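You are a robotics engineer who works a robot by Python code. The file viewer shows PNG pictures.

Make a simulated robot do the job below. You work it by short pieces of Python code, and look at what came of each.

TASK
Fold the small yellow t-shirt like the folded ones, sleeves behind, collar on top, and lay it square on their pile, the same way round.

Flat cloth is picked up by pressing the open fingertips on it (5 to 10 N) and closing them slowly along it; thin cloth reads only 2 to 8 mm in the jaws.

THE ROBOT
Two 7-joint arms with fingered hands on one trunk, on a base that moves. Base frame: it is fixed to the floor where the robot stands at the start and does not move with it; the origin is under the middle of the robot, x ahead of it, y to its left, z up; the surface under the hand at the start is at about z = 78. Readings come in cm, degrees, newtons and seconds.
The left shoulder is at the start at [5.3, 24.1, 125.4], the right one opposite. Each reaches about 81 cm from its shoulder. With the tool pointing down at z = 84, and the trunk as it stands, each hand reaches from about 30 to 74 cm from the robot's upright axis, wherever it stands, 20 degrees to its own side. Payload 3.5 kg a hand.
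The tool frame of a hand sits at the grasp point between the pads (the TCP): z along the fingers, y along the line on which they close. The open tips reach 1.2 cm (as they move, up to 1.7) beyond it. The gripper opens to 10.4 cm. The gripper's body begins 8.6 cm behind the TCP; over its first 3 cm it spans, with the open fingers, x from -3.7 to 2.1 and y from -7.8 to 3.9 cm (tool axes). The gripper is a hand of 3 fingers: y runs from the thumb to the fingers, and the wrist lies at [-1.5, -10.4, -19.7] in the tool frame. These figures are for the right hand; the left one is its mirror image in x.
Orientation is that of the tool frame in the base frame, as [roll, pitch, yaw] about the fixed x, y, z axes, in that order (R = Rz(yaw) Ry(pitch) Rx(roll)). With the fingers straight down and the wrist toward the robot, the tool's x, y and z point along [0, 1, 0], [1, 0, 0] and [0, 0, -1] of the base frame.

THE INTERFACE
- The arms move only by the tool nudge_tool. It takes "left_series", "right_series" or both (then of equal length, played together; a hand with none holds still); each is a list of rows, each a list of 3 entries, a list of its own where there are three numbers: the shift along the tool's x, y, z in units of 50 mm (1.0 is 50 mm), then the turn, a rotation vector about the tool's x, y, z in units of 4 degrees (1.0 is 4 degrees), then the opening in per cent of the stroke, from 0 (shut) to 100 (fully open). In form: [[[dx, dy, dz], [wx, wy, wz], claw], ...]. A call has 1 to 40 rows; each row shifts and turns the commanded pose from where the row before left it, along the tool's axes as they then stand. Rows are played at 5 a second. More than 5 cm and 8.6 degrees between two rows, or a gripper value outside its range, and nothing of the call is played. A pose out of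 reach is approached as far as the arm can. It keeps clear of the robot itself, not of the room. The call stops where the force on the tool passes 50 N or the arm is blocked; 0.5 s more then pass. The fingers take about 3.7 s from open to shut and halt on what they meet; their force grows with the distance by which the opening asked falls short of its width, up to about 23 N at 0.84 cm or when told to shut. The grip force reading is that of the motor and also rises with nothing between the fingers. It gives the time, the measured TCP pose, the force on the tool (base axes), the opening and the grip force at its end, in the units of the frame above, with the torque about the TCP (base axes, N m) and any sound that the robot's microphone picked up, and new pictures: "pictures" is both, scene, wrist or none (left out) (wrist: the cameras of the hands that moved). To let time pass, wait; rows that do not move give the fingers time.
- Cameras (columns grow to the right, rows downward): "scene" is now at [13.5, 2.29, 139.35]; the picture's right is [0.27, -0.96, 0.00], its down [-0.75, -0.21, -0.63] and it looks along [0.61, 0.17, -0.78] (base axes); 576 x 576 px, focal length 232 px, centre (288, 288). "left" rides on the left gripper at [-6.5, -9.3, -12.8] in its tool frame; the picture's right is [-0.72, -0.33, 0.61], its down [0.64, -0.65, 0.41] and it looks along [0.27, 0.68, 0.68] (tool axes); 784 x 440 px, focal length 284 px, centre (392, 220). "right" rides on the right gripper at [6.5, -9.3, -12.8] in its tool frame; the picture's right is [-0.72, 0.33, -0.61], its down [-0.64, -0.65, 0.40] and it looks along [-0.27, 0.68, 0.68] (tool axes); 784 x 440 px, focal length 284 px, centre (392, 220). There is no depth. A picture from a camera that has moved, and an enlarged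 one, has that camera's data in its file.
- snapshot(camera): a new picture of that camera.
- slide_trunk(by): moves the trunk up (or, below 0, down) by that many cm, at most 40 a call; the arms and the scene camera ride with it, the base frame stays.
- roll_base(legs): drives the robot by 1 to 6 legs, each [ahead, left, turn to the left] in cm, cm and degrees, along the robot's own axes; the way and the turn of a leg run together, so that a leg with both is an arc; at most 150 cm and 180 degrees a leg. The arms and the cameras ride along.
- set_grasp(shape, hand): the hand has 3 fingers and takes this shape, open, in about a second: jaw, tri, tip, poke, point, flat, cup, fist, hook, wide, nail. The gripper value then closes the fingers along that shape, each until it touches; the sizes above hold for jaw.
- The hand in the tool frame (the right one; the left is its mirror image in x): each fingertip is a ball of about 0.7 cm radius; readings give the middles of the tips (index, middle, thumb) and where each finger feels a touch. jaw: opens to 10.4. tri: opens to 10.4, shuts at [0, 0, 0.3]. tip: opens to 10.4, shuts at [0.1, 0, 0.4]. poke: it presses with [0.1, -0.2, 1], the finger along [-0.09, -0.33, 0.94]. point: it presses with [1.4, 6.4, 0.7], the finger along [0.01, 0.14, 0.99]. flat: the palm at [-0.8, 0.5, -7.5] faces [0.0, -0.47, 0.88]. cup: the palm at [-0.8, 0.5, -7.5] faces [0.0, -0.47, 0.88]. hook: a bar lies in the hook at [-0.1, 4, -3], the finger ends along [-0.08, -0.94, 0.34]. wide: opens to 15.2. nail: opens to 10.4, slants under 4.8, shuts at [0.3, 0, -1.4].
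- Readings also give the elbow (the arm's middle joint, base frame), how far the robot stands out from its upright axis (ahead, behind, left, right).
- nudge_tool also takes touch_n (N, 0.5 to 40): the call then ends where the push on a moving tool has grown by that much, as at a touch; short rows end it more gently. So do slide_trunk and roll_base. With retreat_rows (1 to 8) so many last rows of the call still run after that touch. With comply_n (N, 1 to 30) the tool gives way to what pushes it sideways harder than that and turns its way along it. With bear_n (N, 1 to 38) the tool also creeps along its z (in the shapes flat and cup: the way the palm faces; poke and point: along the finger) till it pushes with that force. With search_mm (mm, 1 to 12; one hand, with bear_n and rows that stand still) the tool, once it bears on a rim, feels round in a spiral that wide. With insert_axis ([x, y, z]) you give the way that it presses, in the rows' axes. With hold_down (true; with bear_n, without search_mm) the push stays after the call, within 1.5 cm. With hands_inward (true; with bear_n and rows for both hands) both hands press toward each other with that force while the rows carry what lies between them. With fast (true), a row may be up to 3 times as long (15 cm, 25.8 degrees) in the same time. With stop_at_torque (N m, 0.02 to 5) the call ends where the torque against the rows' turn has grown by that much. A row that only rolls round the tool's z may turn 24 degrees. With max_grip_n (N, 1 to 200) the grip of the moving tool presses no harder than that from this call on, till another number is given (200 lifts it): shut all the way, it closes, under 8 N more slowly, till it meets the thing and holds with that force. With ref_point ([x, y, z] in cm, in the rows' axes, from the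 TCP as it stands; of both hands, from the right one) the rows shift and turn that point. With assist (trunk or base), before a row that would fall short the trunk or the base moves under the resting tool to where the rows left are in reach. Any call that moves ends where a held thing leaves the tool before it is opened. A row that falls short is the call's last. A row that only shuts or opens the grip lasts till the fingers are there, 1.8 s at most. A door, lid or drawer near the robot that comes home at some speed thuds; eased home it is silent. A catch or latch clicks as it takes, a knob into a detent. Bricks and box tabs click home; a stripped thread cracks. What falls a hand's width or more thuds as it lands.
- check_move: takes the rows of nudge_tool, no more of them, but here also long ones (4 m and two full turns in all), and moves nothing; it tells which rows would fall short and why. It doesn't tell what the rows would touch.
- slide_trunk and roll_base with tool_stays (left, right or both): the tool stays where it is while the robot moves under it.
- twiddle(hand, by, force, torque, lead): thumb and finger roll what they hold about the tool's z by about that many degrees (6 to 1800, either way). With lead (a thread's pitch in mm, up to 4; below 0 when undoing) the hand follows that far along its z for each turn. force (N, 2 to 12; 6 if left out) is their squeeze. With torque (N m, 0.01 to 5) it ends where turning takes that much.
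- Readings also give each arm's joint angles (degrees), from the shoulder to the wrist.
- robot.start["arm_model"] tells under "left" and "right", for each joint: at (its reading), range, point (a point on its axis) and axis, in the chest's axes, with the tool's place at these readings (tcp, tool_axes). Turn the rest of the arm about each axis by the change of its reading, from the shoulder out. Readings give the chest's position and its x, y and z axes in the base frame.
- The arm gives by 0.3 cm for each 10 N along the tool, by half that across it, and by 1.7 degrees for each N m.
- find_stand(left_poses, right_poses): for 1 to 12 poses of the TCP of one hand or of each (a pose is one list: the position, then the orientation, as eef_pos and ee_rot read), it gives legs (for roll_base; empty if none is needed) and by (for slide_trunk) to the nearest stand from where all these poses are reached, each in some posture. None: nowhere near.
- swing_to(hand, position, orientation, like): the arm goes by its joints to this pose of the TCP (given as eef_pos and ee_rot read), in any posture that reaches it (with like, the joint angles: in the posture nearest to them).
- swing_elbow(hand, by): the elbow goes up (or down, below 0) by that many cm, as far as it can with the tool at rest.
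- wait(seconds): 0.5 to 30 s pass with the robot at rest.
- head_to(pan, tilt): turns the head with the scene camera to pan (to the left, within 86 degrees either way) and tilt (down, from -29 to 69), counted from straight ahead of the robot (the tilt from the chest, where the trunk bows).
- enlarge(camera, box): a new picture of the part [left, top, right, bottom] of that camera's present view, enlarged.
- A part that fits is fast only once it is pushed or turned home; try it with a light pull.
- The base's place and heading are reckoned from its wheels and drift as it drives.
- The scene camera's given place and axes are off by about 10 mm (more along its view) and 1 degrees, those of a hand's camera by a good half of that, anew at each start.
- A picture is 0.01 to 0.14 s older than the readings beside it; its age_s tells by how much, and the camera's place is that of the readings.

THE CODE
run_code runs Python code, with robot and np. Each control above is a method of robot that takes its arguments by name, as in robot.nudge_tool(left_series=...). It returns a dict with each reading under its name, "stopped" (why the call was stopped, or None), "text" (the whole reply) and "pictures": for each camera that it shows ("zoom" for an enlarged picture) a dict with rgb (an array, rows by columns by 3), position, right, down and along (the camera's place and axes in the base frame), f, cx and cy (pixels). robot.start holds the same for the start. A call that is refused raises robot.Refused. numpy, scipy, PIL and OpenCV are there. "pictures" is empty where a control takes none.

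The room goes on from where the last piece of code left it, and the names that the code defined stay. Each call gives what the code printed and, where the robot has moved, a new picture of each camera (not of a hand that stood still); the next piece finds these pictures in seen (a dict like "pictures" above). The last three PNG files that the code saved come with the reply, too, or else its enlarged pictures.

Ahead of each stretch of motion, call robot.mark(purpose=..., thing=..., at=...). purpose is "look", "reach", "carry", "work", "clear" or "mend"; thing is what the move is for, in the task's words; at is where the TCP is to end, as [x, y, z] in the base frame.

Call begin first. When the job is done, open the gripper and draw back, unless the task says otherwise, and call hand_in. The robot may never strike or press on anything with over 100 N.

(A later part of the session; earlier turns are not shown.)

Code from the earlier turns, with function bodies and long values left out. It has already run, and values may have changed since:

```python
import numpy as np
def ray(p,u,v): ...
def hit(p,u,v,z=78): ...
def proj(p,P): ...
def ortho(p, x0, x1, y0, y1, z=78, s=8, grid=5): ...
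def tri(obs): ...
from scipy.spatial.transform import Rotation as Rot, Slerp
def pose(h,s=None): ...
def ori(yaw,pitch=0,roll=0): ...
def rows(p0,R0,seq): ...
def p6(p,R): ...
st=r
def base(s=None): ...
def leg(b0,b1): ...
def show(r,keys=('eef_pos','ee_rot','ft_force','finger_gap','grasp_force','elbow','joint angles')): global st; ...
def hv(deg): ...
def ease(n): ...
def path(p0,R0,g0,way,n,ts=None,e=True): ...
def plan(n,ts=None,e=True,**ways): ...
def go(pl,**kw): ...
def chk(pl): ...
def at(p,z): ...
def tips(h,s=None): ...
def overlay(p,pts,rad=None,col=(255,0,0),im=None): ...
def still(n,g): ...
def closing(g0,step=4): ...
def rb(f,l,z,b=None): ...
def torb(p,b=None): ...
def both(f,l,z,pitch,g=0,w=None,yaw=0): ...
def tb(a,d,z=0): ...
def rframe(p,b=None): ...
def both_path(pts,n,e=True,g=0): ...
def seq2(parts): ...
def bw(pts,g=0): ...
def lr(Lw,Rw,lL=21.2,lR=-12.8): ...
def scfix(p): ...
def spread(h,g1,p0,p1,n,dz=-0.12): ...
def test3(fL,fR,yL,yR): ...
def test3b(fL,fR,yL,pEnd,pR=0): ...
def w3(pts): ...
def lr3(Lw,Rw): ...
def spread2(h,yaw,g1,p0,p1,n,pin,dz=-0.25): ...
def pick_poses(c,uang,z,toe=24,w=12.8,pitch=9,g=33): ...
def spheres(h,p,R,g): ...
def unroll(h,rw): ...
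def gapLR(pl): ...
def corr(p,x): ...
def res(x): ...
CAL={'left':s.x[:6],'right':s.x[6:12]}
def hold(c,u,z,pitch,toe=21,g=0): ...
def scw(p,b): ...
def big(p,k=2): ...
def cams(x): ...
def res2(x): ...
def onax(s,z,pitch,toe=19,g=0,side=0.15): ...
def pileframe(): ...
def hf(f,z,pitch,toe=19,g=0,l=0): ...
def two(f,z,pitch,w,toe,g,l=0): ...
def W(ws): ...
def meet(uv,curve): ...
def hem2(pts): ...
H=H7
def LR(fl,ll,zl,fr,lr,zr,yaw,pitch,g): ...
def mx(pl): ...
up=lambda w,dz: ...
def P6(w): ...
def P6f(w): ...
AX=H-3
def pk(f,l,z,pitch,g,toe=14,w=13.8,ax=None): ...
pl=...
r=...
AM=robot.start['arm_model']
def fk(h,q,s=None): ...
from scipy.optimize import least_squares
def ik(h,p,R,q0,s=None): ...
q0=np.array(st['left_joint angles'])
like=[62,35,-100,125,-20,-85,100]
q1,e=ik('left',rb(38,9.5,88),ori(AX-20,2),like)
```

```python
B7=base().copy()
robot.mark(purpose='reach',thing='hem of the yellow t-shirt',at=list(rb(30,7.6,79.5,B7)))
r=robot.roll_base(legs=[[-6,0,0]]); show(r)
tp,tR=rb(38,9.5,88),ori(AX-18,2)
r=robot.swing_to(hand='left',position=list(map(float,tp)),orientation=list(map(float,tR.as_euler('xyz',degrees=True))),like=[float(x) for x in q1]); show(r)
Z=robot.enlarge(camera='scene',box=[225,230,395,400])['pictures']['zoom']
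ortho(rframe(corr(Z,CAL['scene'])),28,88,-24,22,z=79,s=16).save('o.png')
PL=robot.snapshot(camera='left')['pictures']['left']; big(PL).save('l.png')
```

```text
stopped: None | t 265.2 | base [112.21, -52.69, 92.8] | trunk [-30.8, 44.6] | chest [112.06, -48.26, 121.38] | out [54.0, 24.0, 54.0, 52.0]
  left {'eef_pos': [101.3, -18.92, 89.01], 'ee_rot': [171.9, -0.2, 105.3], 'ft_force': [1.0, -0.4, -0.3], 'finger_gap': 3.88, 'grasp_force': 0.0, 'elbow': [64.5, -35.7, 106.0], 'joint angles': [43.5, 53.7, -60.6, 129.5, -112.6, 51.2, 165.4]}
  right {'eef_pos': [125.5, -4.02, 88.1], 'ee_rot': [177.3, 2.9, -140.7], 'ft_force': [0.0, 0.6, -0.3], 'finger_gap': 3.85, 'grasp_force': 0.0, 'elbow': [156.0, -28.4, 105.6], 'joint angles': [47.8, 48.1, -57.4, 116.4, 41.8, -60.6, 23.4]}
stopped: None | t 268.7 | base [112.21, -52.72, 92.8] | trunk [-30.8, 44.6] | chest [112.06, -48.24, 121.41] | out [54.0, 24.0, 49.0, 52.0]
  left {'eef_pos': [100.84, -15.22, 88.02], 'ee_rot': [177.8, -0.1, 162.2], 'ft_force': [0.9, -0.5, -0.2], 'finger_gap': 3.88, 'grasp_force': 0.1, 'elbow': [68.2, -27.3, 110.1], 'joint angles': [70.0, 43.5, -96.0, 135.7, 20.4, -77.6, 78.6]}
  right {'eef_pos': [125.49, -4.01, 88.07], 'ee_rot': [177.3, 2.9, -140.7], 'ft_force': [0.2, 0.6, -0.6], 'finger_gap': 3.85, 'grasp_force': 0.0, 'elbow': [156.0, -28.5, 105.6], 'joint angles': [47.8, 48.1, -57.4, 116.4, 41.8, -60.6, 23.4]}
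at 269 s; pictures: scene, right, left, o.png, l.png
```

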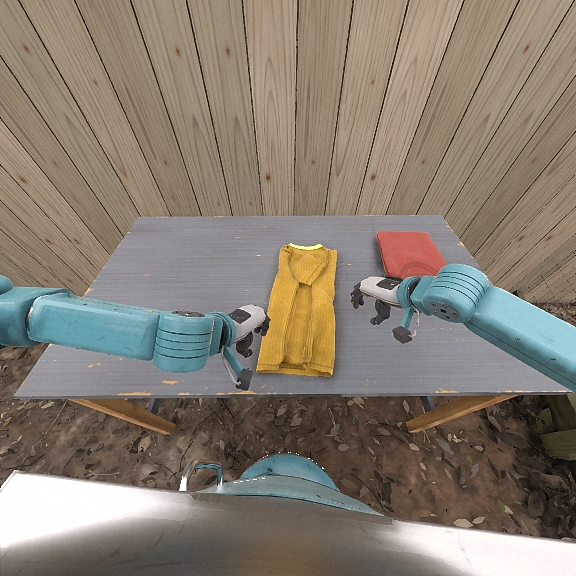

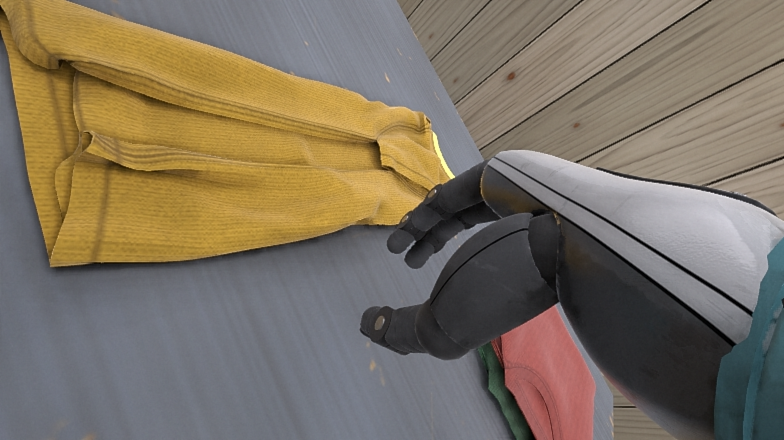

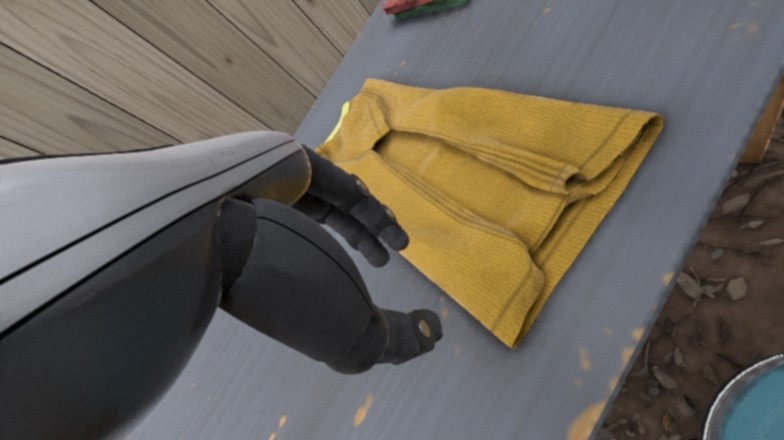

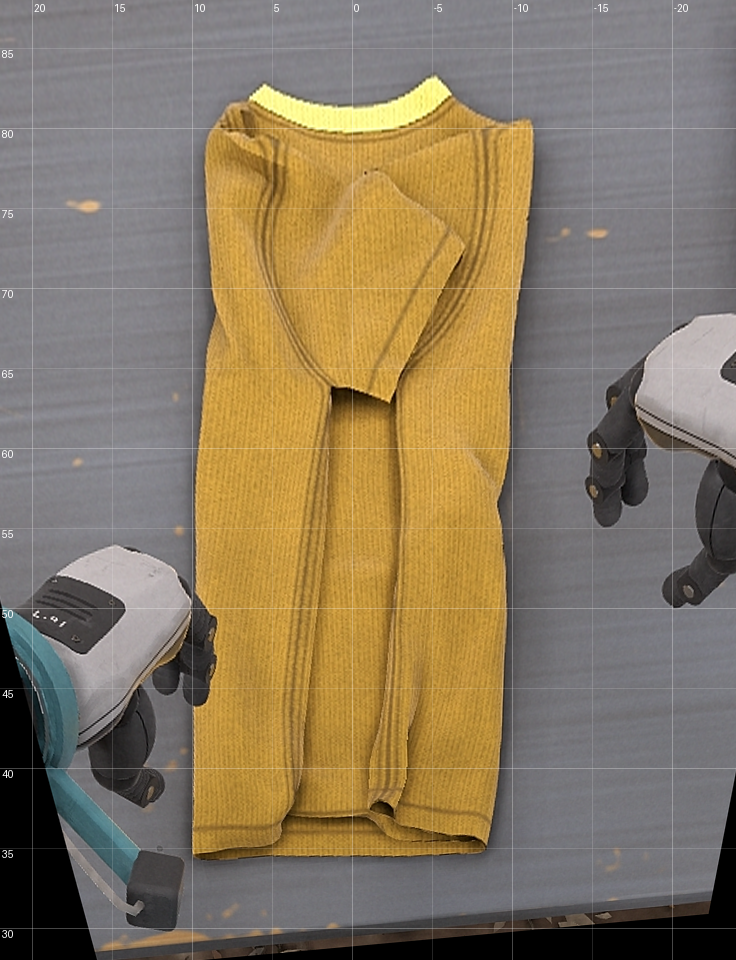

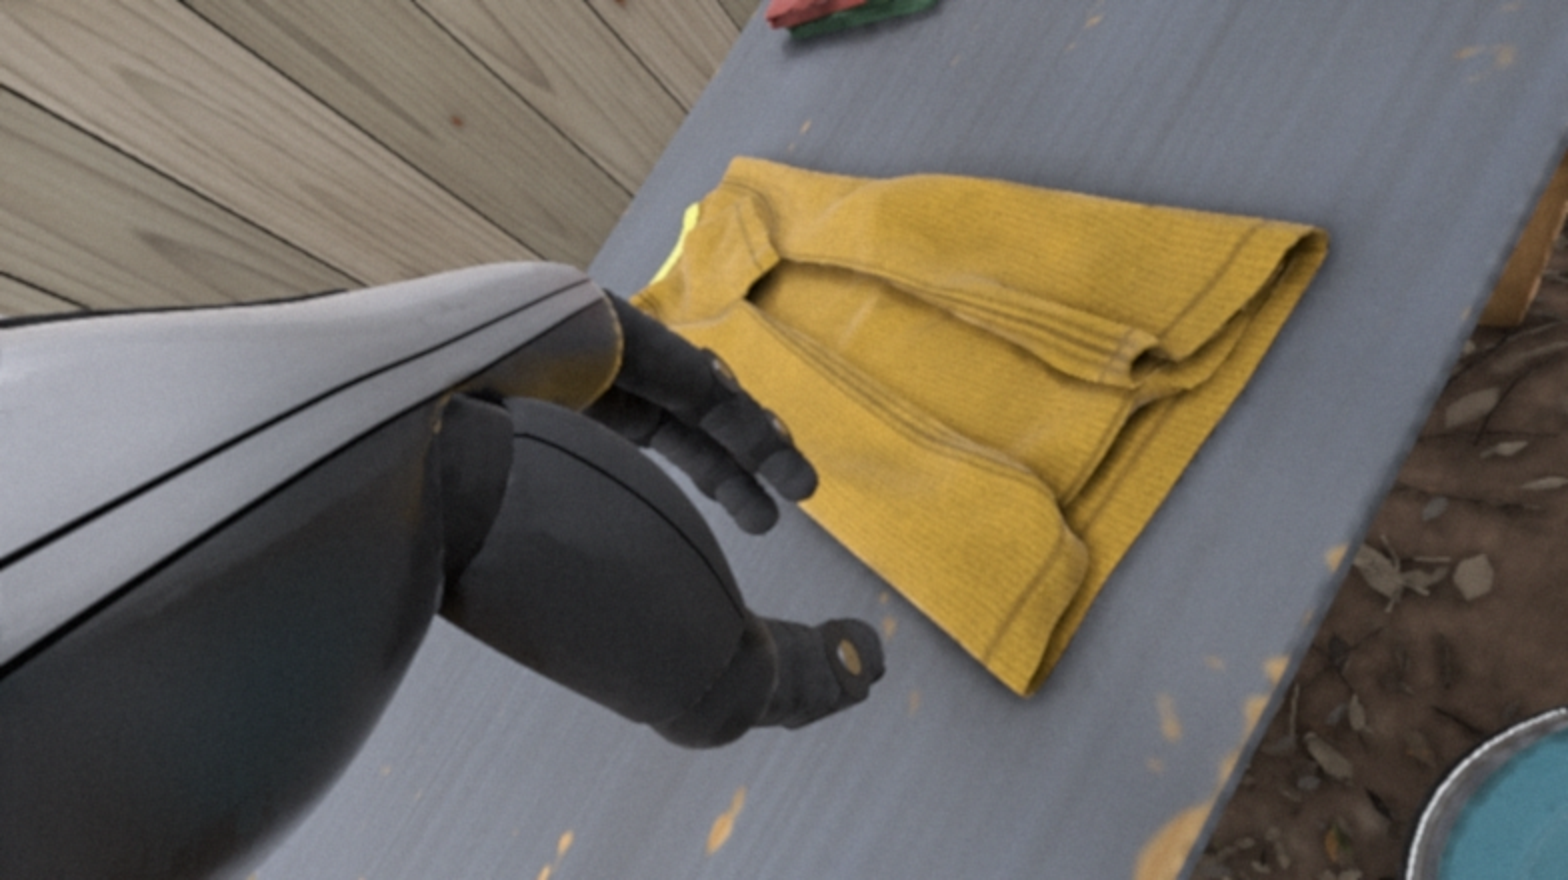

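```python
H=base()[2]; AX=H-2
def pk(f,l,z,pitch,g,toe=17,w=13.4,ax=None): return pick_poses(rb(f,l,0),AX if ax is None else ax,z,toe=toe,w=w,pitch=pitch,g=g)
pl=plan(12,ts=[0,.75,1],**W([pk(37.2,0.8,83,3,39),pk(36.8,0.8,80.1,4,39)]))
r=robot.check_move(**pl); print(r['text'],mx(pl),gapLR(pl))
if 'short' not in r['text']:
    r=go(pl)
    r=go({'left_series':still(7,39),'right_series':still(7,39)},bear_n=7,pictures='wrist')
    big(robot.enlarge(camera='left',box=[330,180,570,360])['pictures']['zoom']).save('l.png')
    big(robot.enlarge(camera='right',box=[240,190,480,370])['pictures']['zoom']).save('r.png')
```

```text
every row is in reach
left fingertips at the last pose, as now bent (base frame): [[104.3, -13.8, 79.9], [102.6, -13.2, 79.9], [102.2, -18.7, 79.6]]
right fingertips at the last pose, as now bent (base frame): [[114.9, -13.6, 79.9], [116.5, -13.0, 79.9], [117.1, -18.4, 79.6]] {'left_series': (np.float64(1.0), np.float64(0.3), 12), 'right_series': (np.float64(2.6), np.float64(3.2), 12)} [17.9 15.5 12.7  9.7  7.   4.7  3.   1.9  1.7  1.8  1.8  1.8]
stopped: None | t 271.5 | base [112.21, -52.72, 92.8] | trunk [-30.8, 44.6] | chest [112.05, -48.23, 121.35] | out [43.0, 24.0, 47.0, 44.0]
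  left {'eef_pos': [102.95, -16.13, 80.14], 'ee_rot': [176.4, 0.1, 163.8], 'ft_force': [0.5, -0.1, 0.4], 'finger_gap': 4.03, 'grasp_force': 0.1, 'elbow': [70.9, -28.2, 105.1], 'joint angles': [59.8, 37.3, -101.4, 125.4, 4.9, -74.2, 84.4]}
  right {'eef_pos': [116.32, -15.88, 80.08], 'ee_rot': [175.9, 0.2, -162.4], 'ft_force': [-0.1, 0.8, -0.1], 'finger_gap': 3.95, 'grasp_force': 0.0, 'elbow': [148.2, -33.7, 95.8], 'joint angles': [27.7, 30.0, -68.7, 124.3, -4.9, -80.9, 60.0]}
  extra {"left joints allow a turn about the tool's z of": [70.0, -50.0], "right joints allow a turn about the tool's z of": [60.0, -270.0]}
stopped: None | t 273.4 | base [112.21, -52.72, 92.8] | trunk [-30.8, 44.6] | chest [112.06, -48.3, 121.35] | out [43.0, 24.0, 47.0, 44.0]
  left {'eef_pos': [103.0, -16.03, 79.62], 'ee_rot': [175.8, 0.2, 163.8], 'ft_force': [-1.1, -0.7, 6.7], 'finger_gap': 4.06, 'grasp_force': 0.0, 'elbow': [71.0, -28.4, 104.8], 'joint angles': [59.0, 37.2, -101.6, 124.4, 3.4, -73.4, 84.7]}
  right {'eef_pos': [116.23, -15.84, 79.4], 'ee_rot': [176.0, 0.1, -162.3], 'ft_force': [1.6, 0.6, 7.9], 'finger_gap': 4.17, 'grasp_force': 0.1, 'elbow': [148.1, -33.9, 95.7], 'joint angles': [27.3, 29.8, -68.8, 122.9, -5.3, -79.6, 60.1]}
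  extra {'left_mean force': [-0.37, -0.1, 4.39], 'right_mean force': [0.79, 0.4, 4.86], 'right_touch': [None, None, [0.21, -3.15, 1.19]], "left joints allow a turn about the tool's z of": [70.0, -90.0], "right joints allow a turn about the tool's z of": [70.0, -270.0]}
at 274 s; pictures: scene, right, left, l.png, r.png
```

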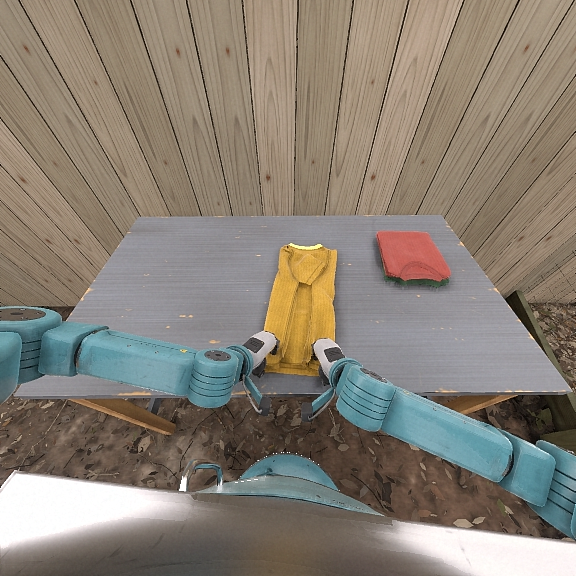

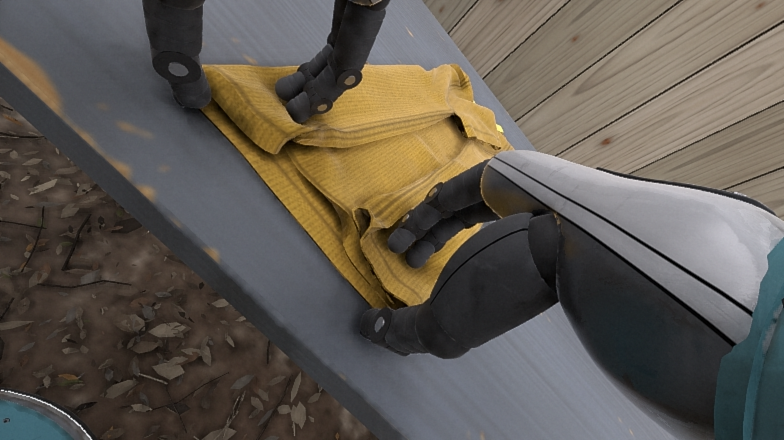

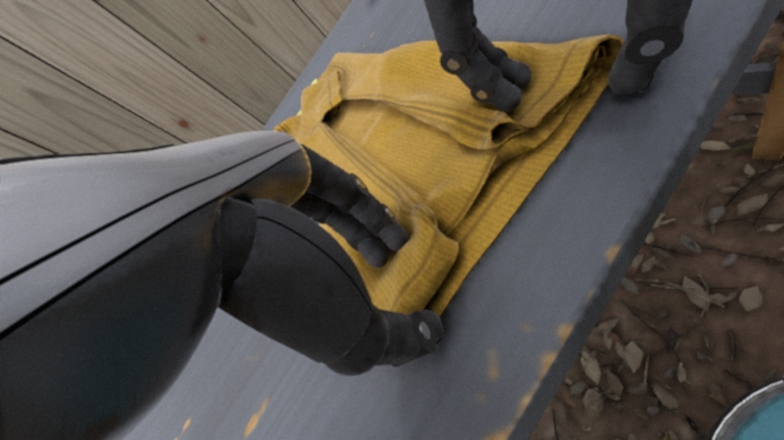

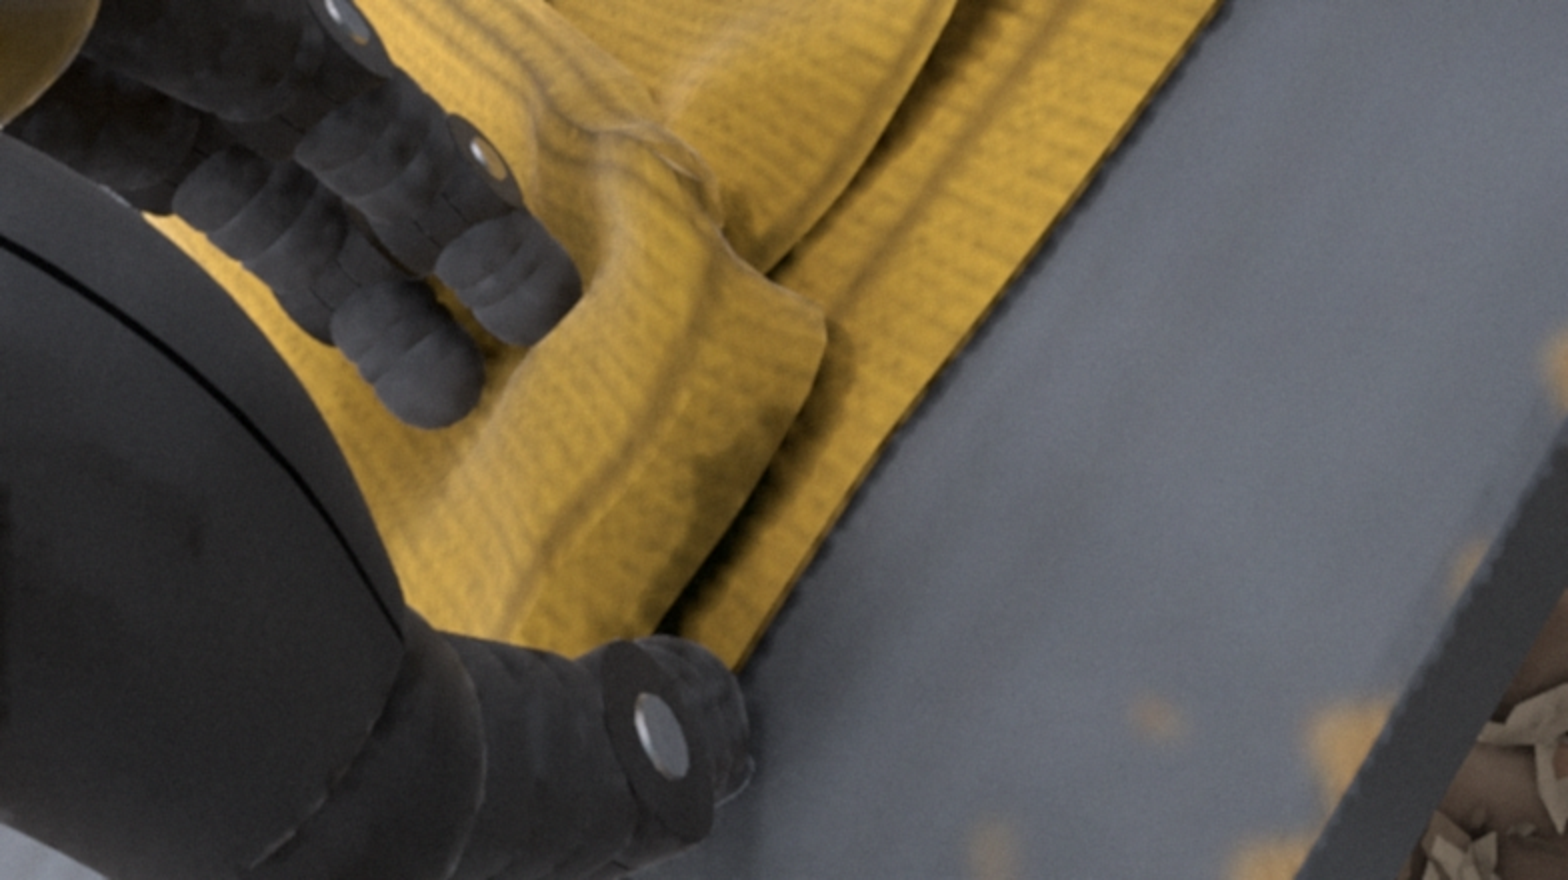

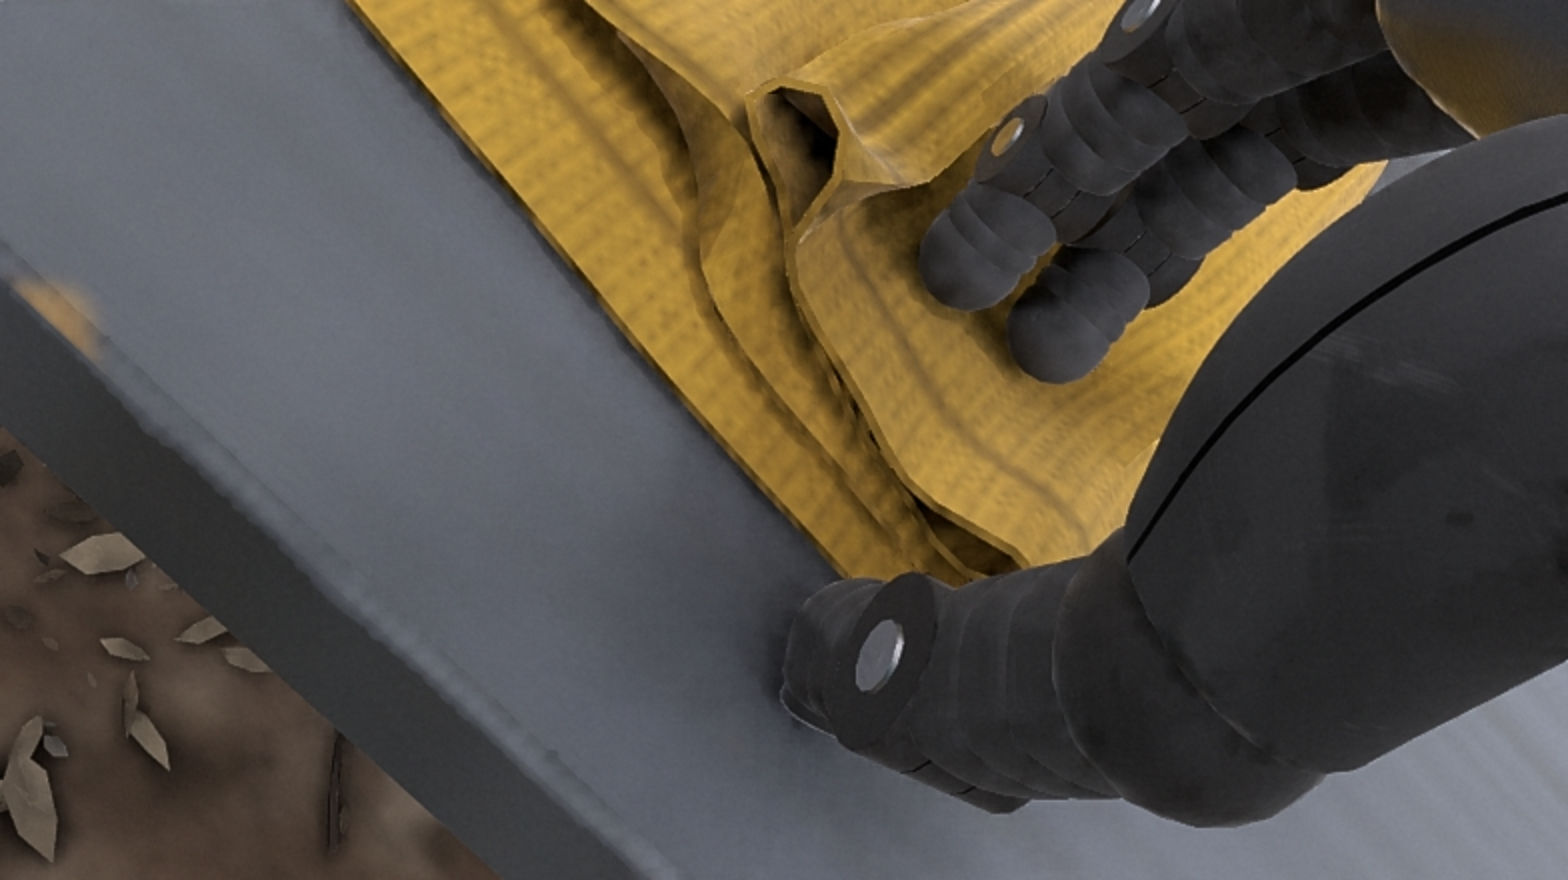

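```python
r=go({'left_series':closing(39),'right_series':closing(39)},bear_n=7,max_grip_n=12)
pl=plan(6,**W([pk(36.3,0.8,83.5,4,0)]))
robot.mark(purpose='work',thing='hem half of the yellow t-shirt',at=list(rb(72,5,81)))
r=go(pl,pictures='both')
big(robot.enlarge(camera='left',box=[330,20,690,380])['pictures']['zoom']).save('l.png')
big(robot.enlarge(camera='right',box=[130,30,490,390])['pictures']['zoom']).save('r.png')
Z=robot.enlarge(camera='scene',box=[225,230,395,400])['pictures']['zoom']
ortho(rframe(corr(Z,CAL['scene'])),28,88,-24,22,z=79,s=16).save('o.png')
```

```text
stopped: None | t 277.4 | base [112.21, -52.71, 92.8] | trunk [-30.8, 44.6] | chest [112.06, -48.27, 121.35] | out [42.0, 24.0, 47.0, 44.0]
  left {'eef_pos': [103.1, -15.97, 79.58], 'ee_rot': [175.7, 0.3, 163.8], 'ft_force': [-0.5, 2.3, 8.5], 'finger_gap': 0.94, 'grasp_force': 11.8, 'elbow': [71.0, -28.4, 104.8], 'joint angles': [58.9, 37.1, -101.5, 124.2, 3.3, -73.2, 84.7]}
  right {'eef_pos': [116.17, -15.69, 79.25], 'ee_rot': [175.4, 0.1, -162.3], 'ft_force': [0.6, 2.0, 8.2], 'finger_gap': 1.44, 'grasp_force': 11.7, 'elbow': [148.1, -34.0, 95.6], 'joint angles': [27.0, 29.8, -68.9, 122.6, -6.2, -78.8, 60.3]}
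  extra {'left_mean force': [0.52, 1.44, 6.98], 'right_mean force': [0.22, 2.03, 6.54], "left joints allow a turn about the tool's z of": [70.0, -90.0], "right joints allow a turn about the tool's z of": [70.0, -270.0]}
stopped: None | t 279.1 | base [112.21, -52.72, 92.8] | trunk [-30.8, 44.6] | chest [112.05, -48.22, 121.34] | out [41.0, 24.0, 47.0, 44.0]
  left {'eef_pos': [102.82, -16.67, 83.15], 'ee_rot': [176.4, -0.3, 163.8], 'ft_force': [0.2, 0.1, -0.6], 'finger_gap': 0.63, 'grasp_force': 12.0, 'elbow': [70.5, -27.9, 105.9], 'joint angles': [61.3, 38.3, -98.9, 131.0, 8.1, -79.2, 82.5]}
  right {'eef_pos': [116.44, -16.49, 83.13], 'ee_rot': [176.6, 0.0, -162.3], 'ft_force': [0.3, 0.7, -0.8], 'finger_gap': 1.01, 'grasp_force': 12.1, 'elbow': [148.0, -33.2, 95.9], 'joint angles': [28.6, 29.6, -66.5, 129.9, -2.0, -87.2, 57.8]}
  extra {"left joints allow a turn about the tool's z of": [70.0, -40.0], "right joints allow a turn about the tool's z of": [60.0, -270.0]}
at 279 s; pictures: scene, right, left, l.png, r.png, o.png
```

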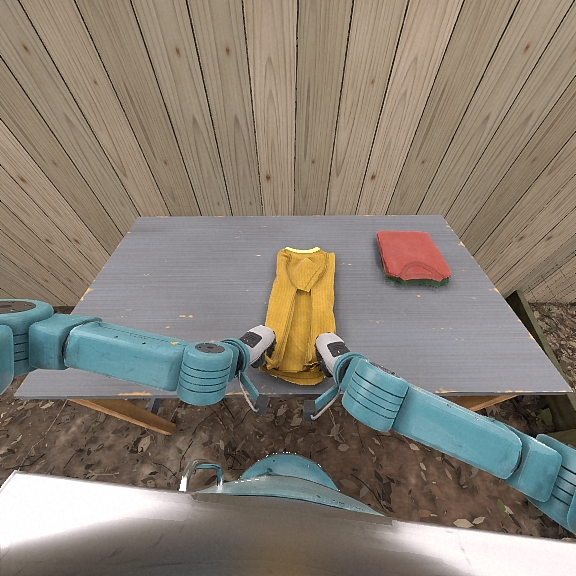

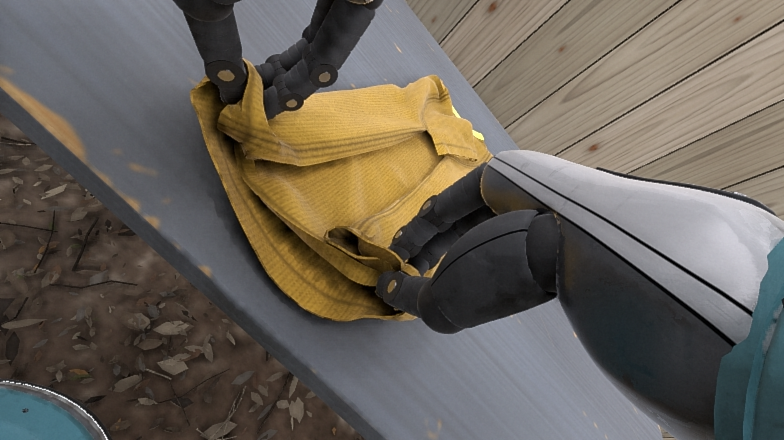

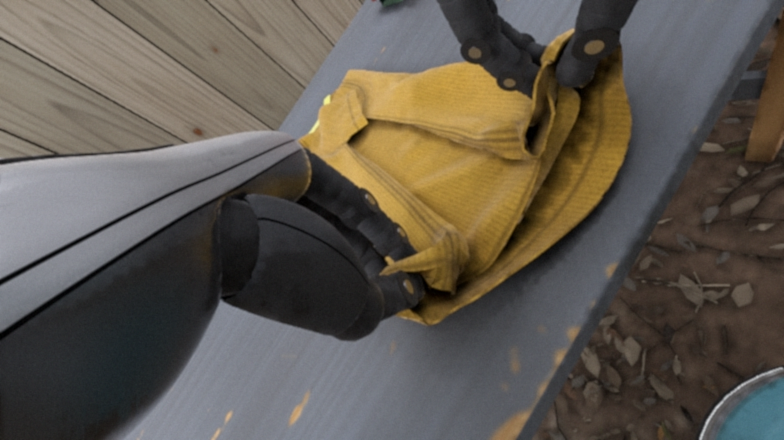

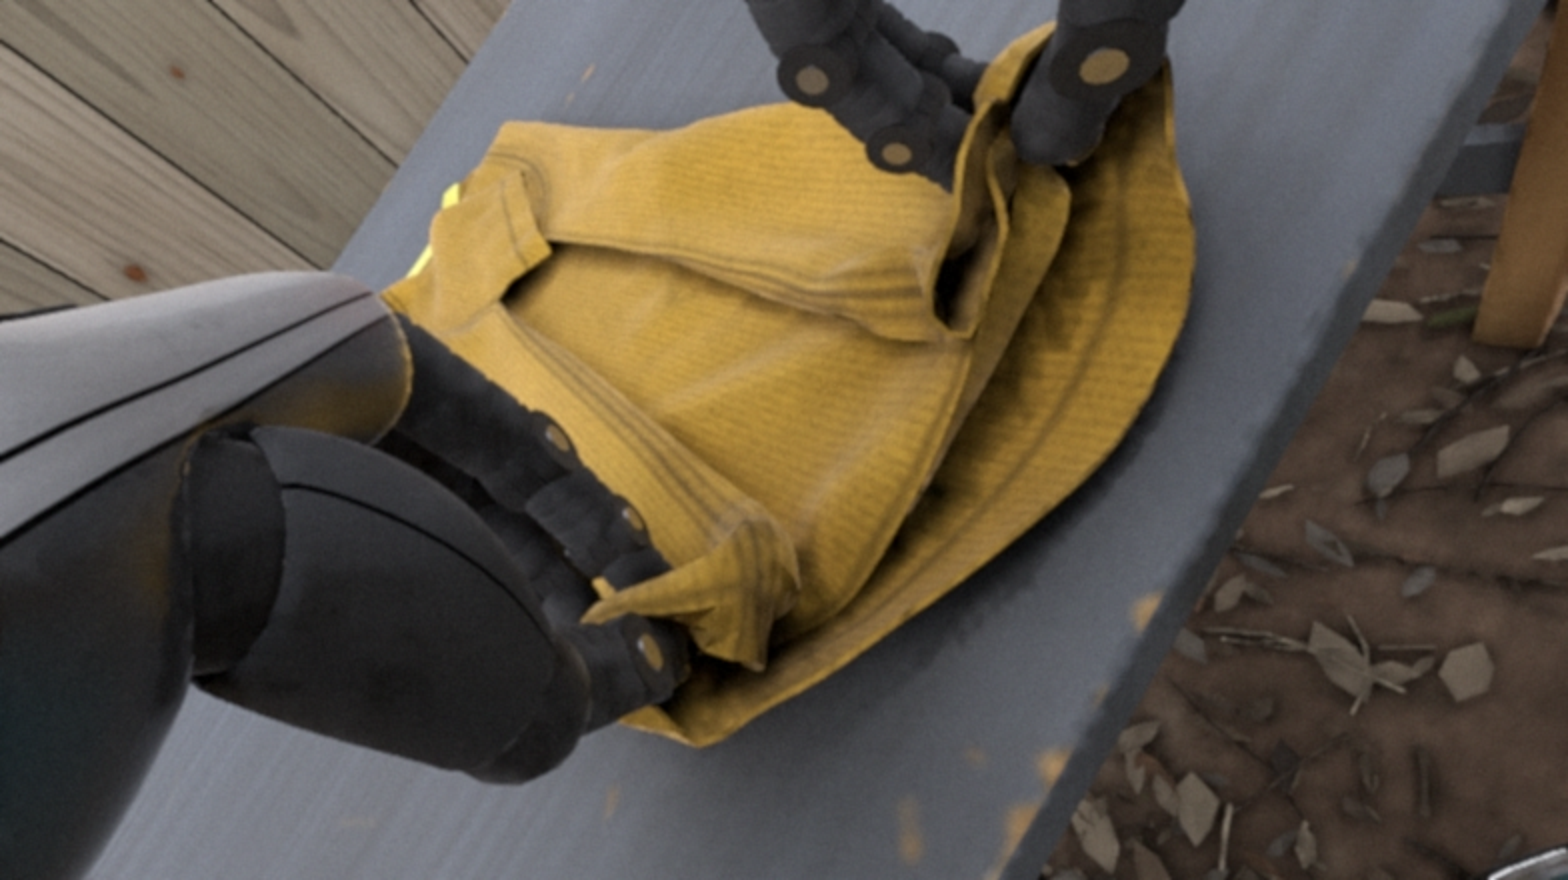

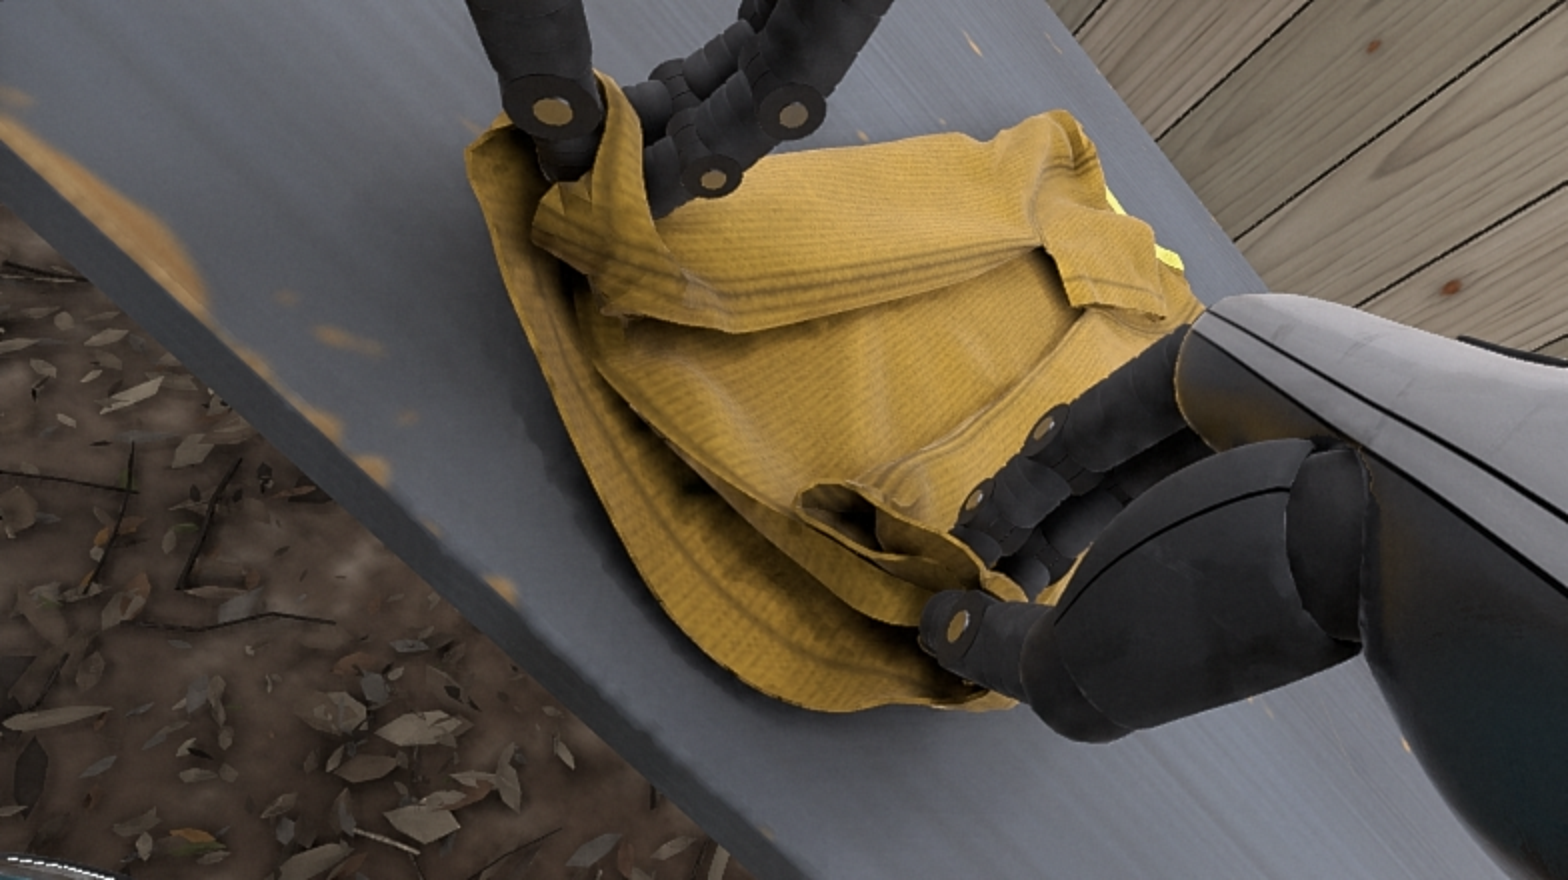

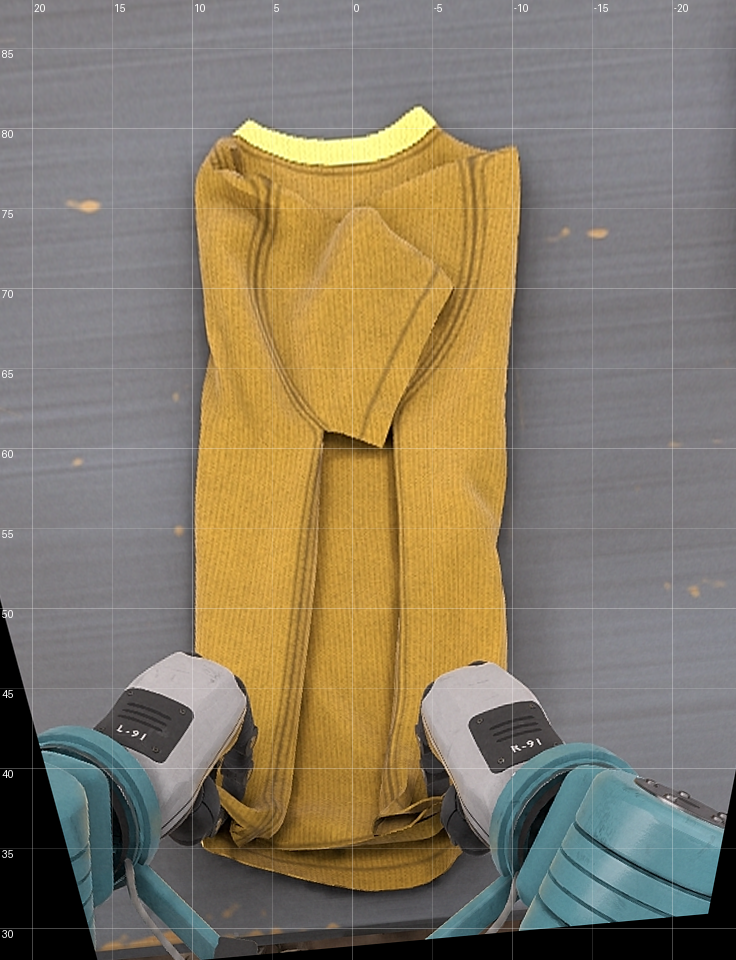

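```python
pl=seq2([(5,W([pk(36.3,0.8,80.7,3,0)])),(6,W([pk(37.0,0.8,80.7,2,41)]))])
robot.mark(purpose='mend',thing='hem of the yellow t-shirt',at=list(pk(37,0.8,79.6,2,41)[0][0]))
r=go(pl,pictures='both')
big(robot.enlarge(camera='left',box=[330,20,690,380])['pictures']['zoom']).save('l.png')
big(robot.enlarge(camera='right',box=[130,30,490,390])['pictures']['zoom']).save('r.png')
Z=robot.enlarge(camera='scene',box=[225,230,395,400])['pictures']['zoom']
ortho(rframe(corr(Z,CAL['scene'])),28,88,-24,22,z=78.5,s=16).save('o.png')
for h in ('left','right'): print([torb(t) for t in tips(h)])
```

```text
stopped: None | t 281.9 | base [112.21, -52.72, 92.8] | trunk [-30.8, 44.6] | chest [112.06, -48.25, 121.44] | out [44.0, 24.0, 47.0, 43.0]
  left {'eef_pos': [102.87, -15.88, 80.66], 'ee_rot': [177.8, 0.3, 163.8], 'ft_force': [1.0, -0.3, 0.1], 'finger_gap': 4.03, 'grasp_force': 0.0, 'elbow': [70.8, -28.0, 105.5], 'joint angles': [60.4, 37.4, -99.9, 125.4, 8.1, -74.2, 82.7]}
  right {'eef_pos': [116.28, -15.74, 80.71], 'ee_rot': [178.2, -0.3, -162.3], 'ft_force': [0.1, 0.4, -0.2], 'finger_gap': 3.99, 'grasp_force': 0.2, 'elbow': [147.8, -33.4, 95.8], 'joint angles': [28.1, 29.1, -66.3, 124.4, -1.0, -82.7, 57.6]}
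  extra {"left joints allow a turn about the tool's z of": [70.0, -50.0], "right joints allow a turn about the tool's z of": [60.0, -260.0]}
[array([39.78,  6.02, 80.42]), array([40.26,  7.65, 80.35]), array([34.53,  8.56, 80.32])]
[array([39.34, -4.49, 80.43]), array([39.77, -6.17, 80.33]), array([33.89, -6.67, 80.31])]
at 282 s; pictures: scene, right, left, l.png, r.png, o.png
```

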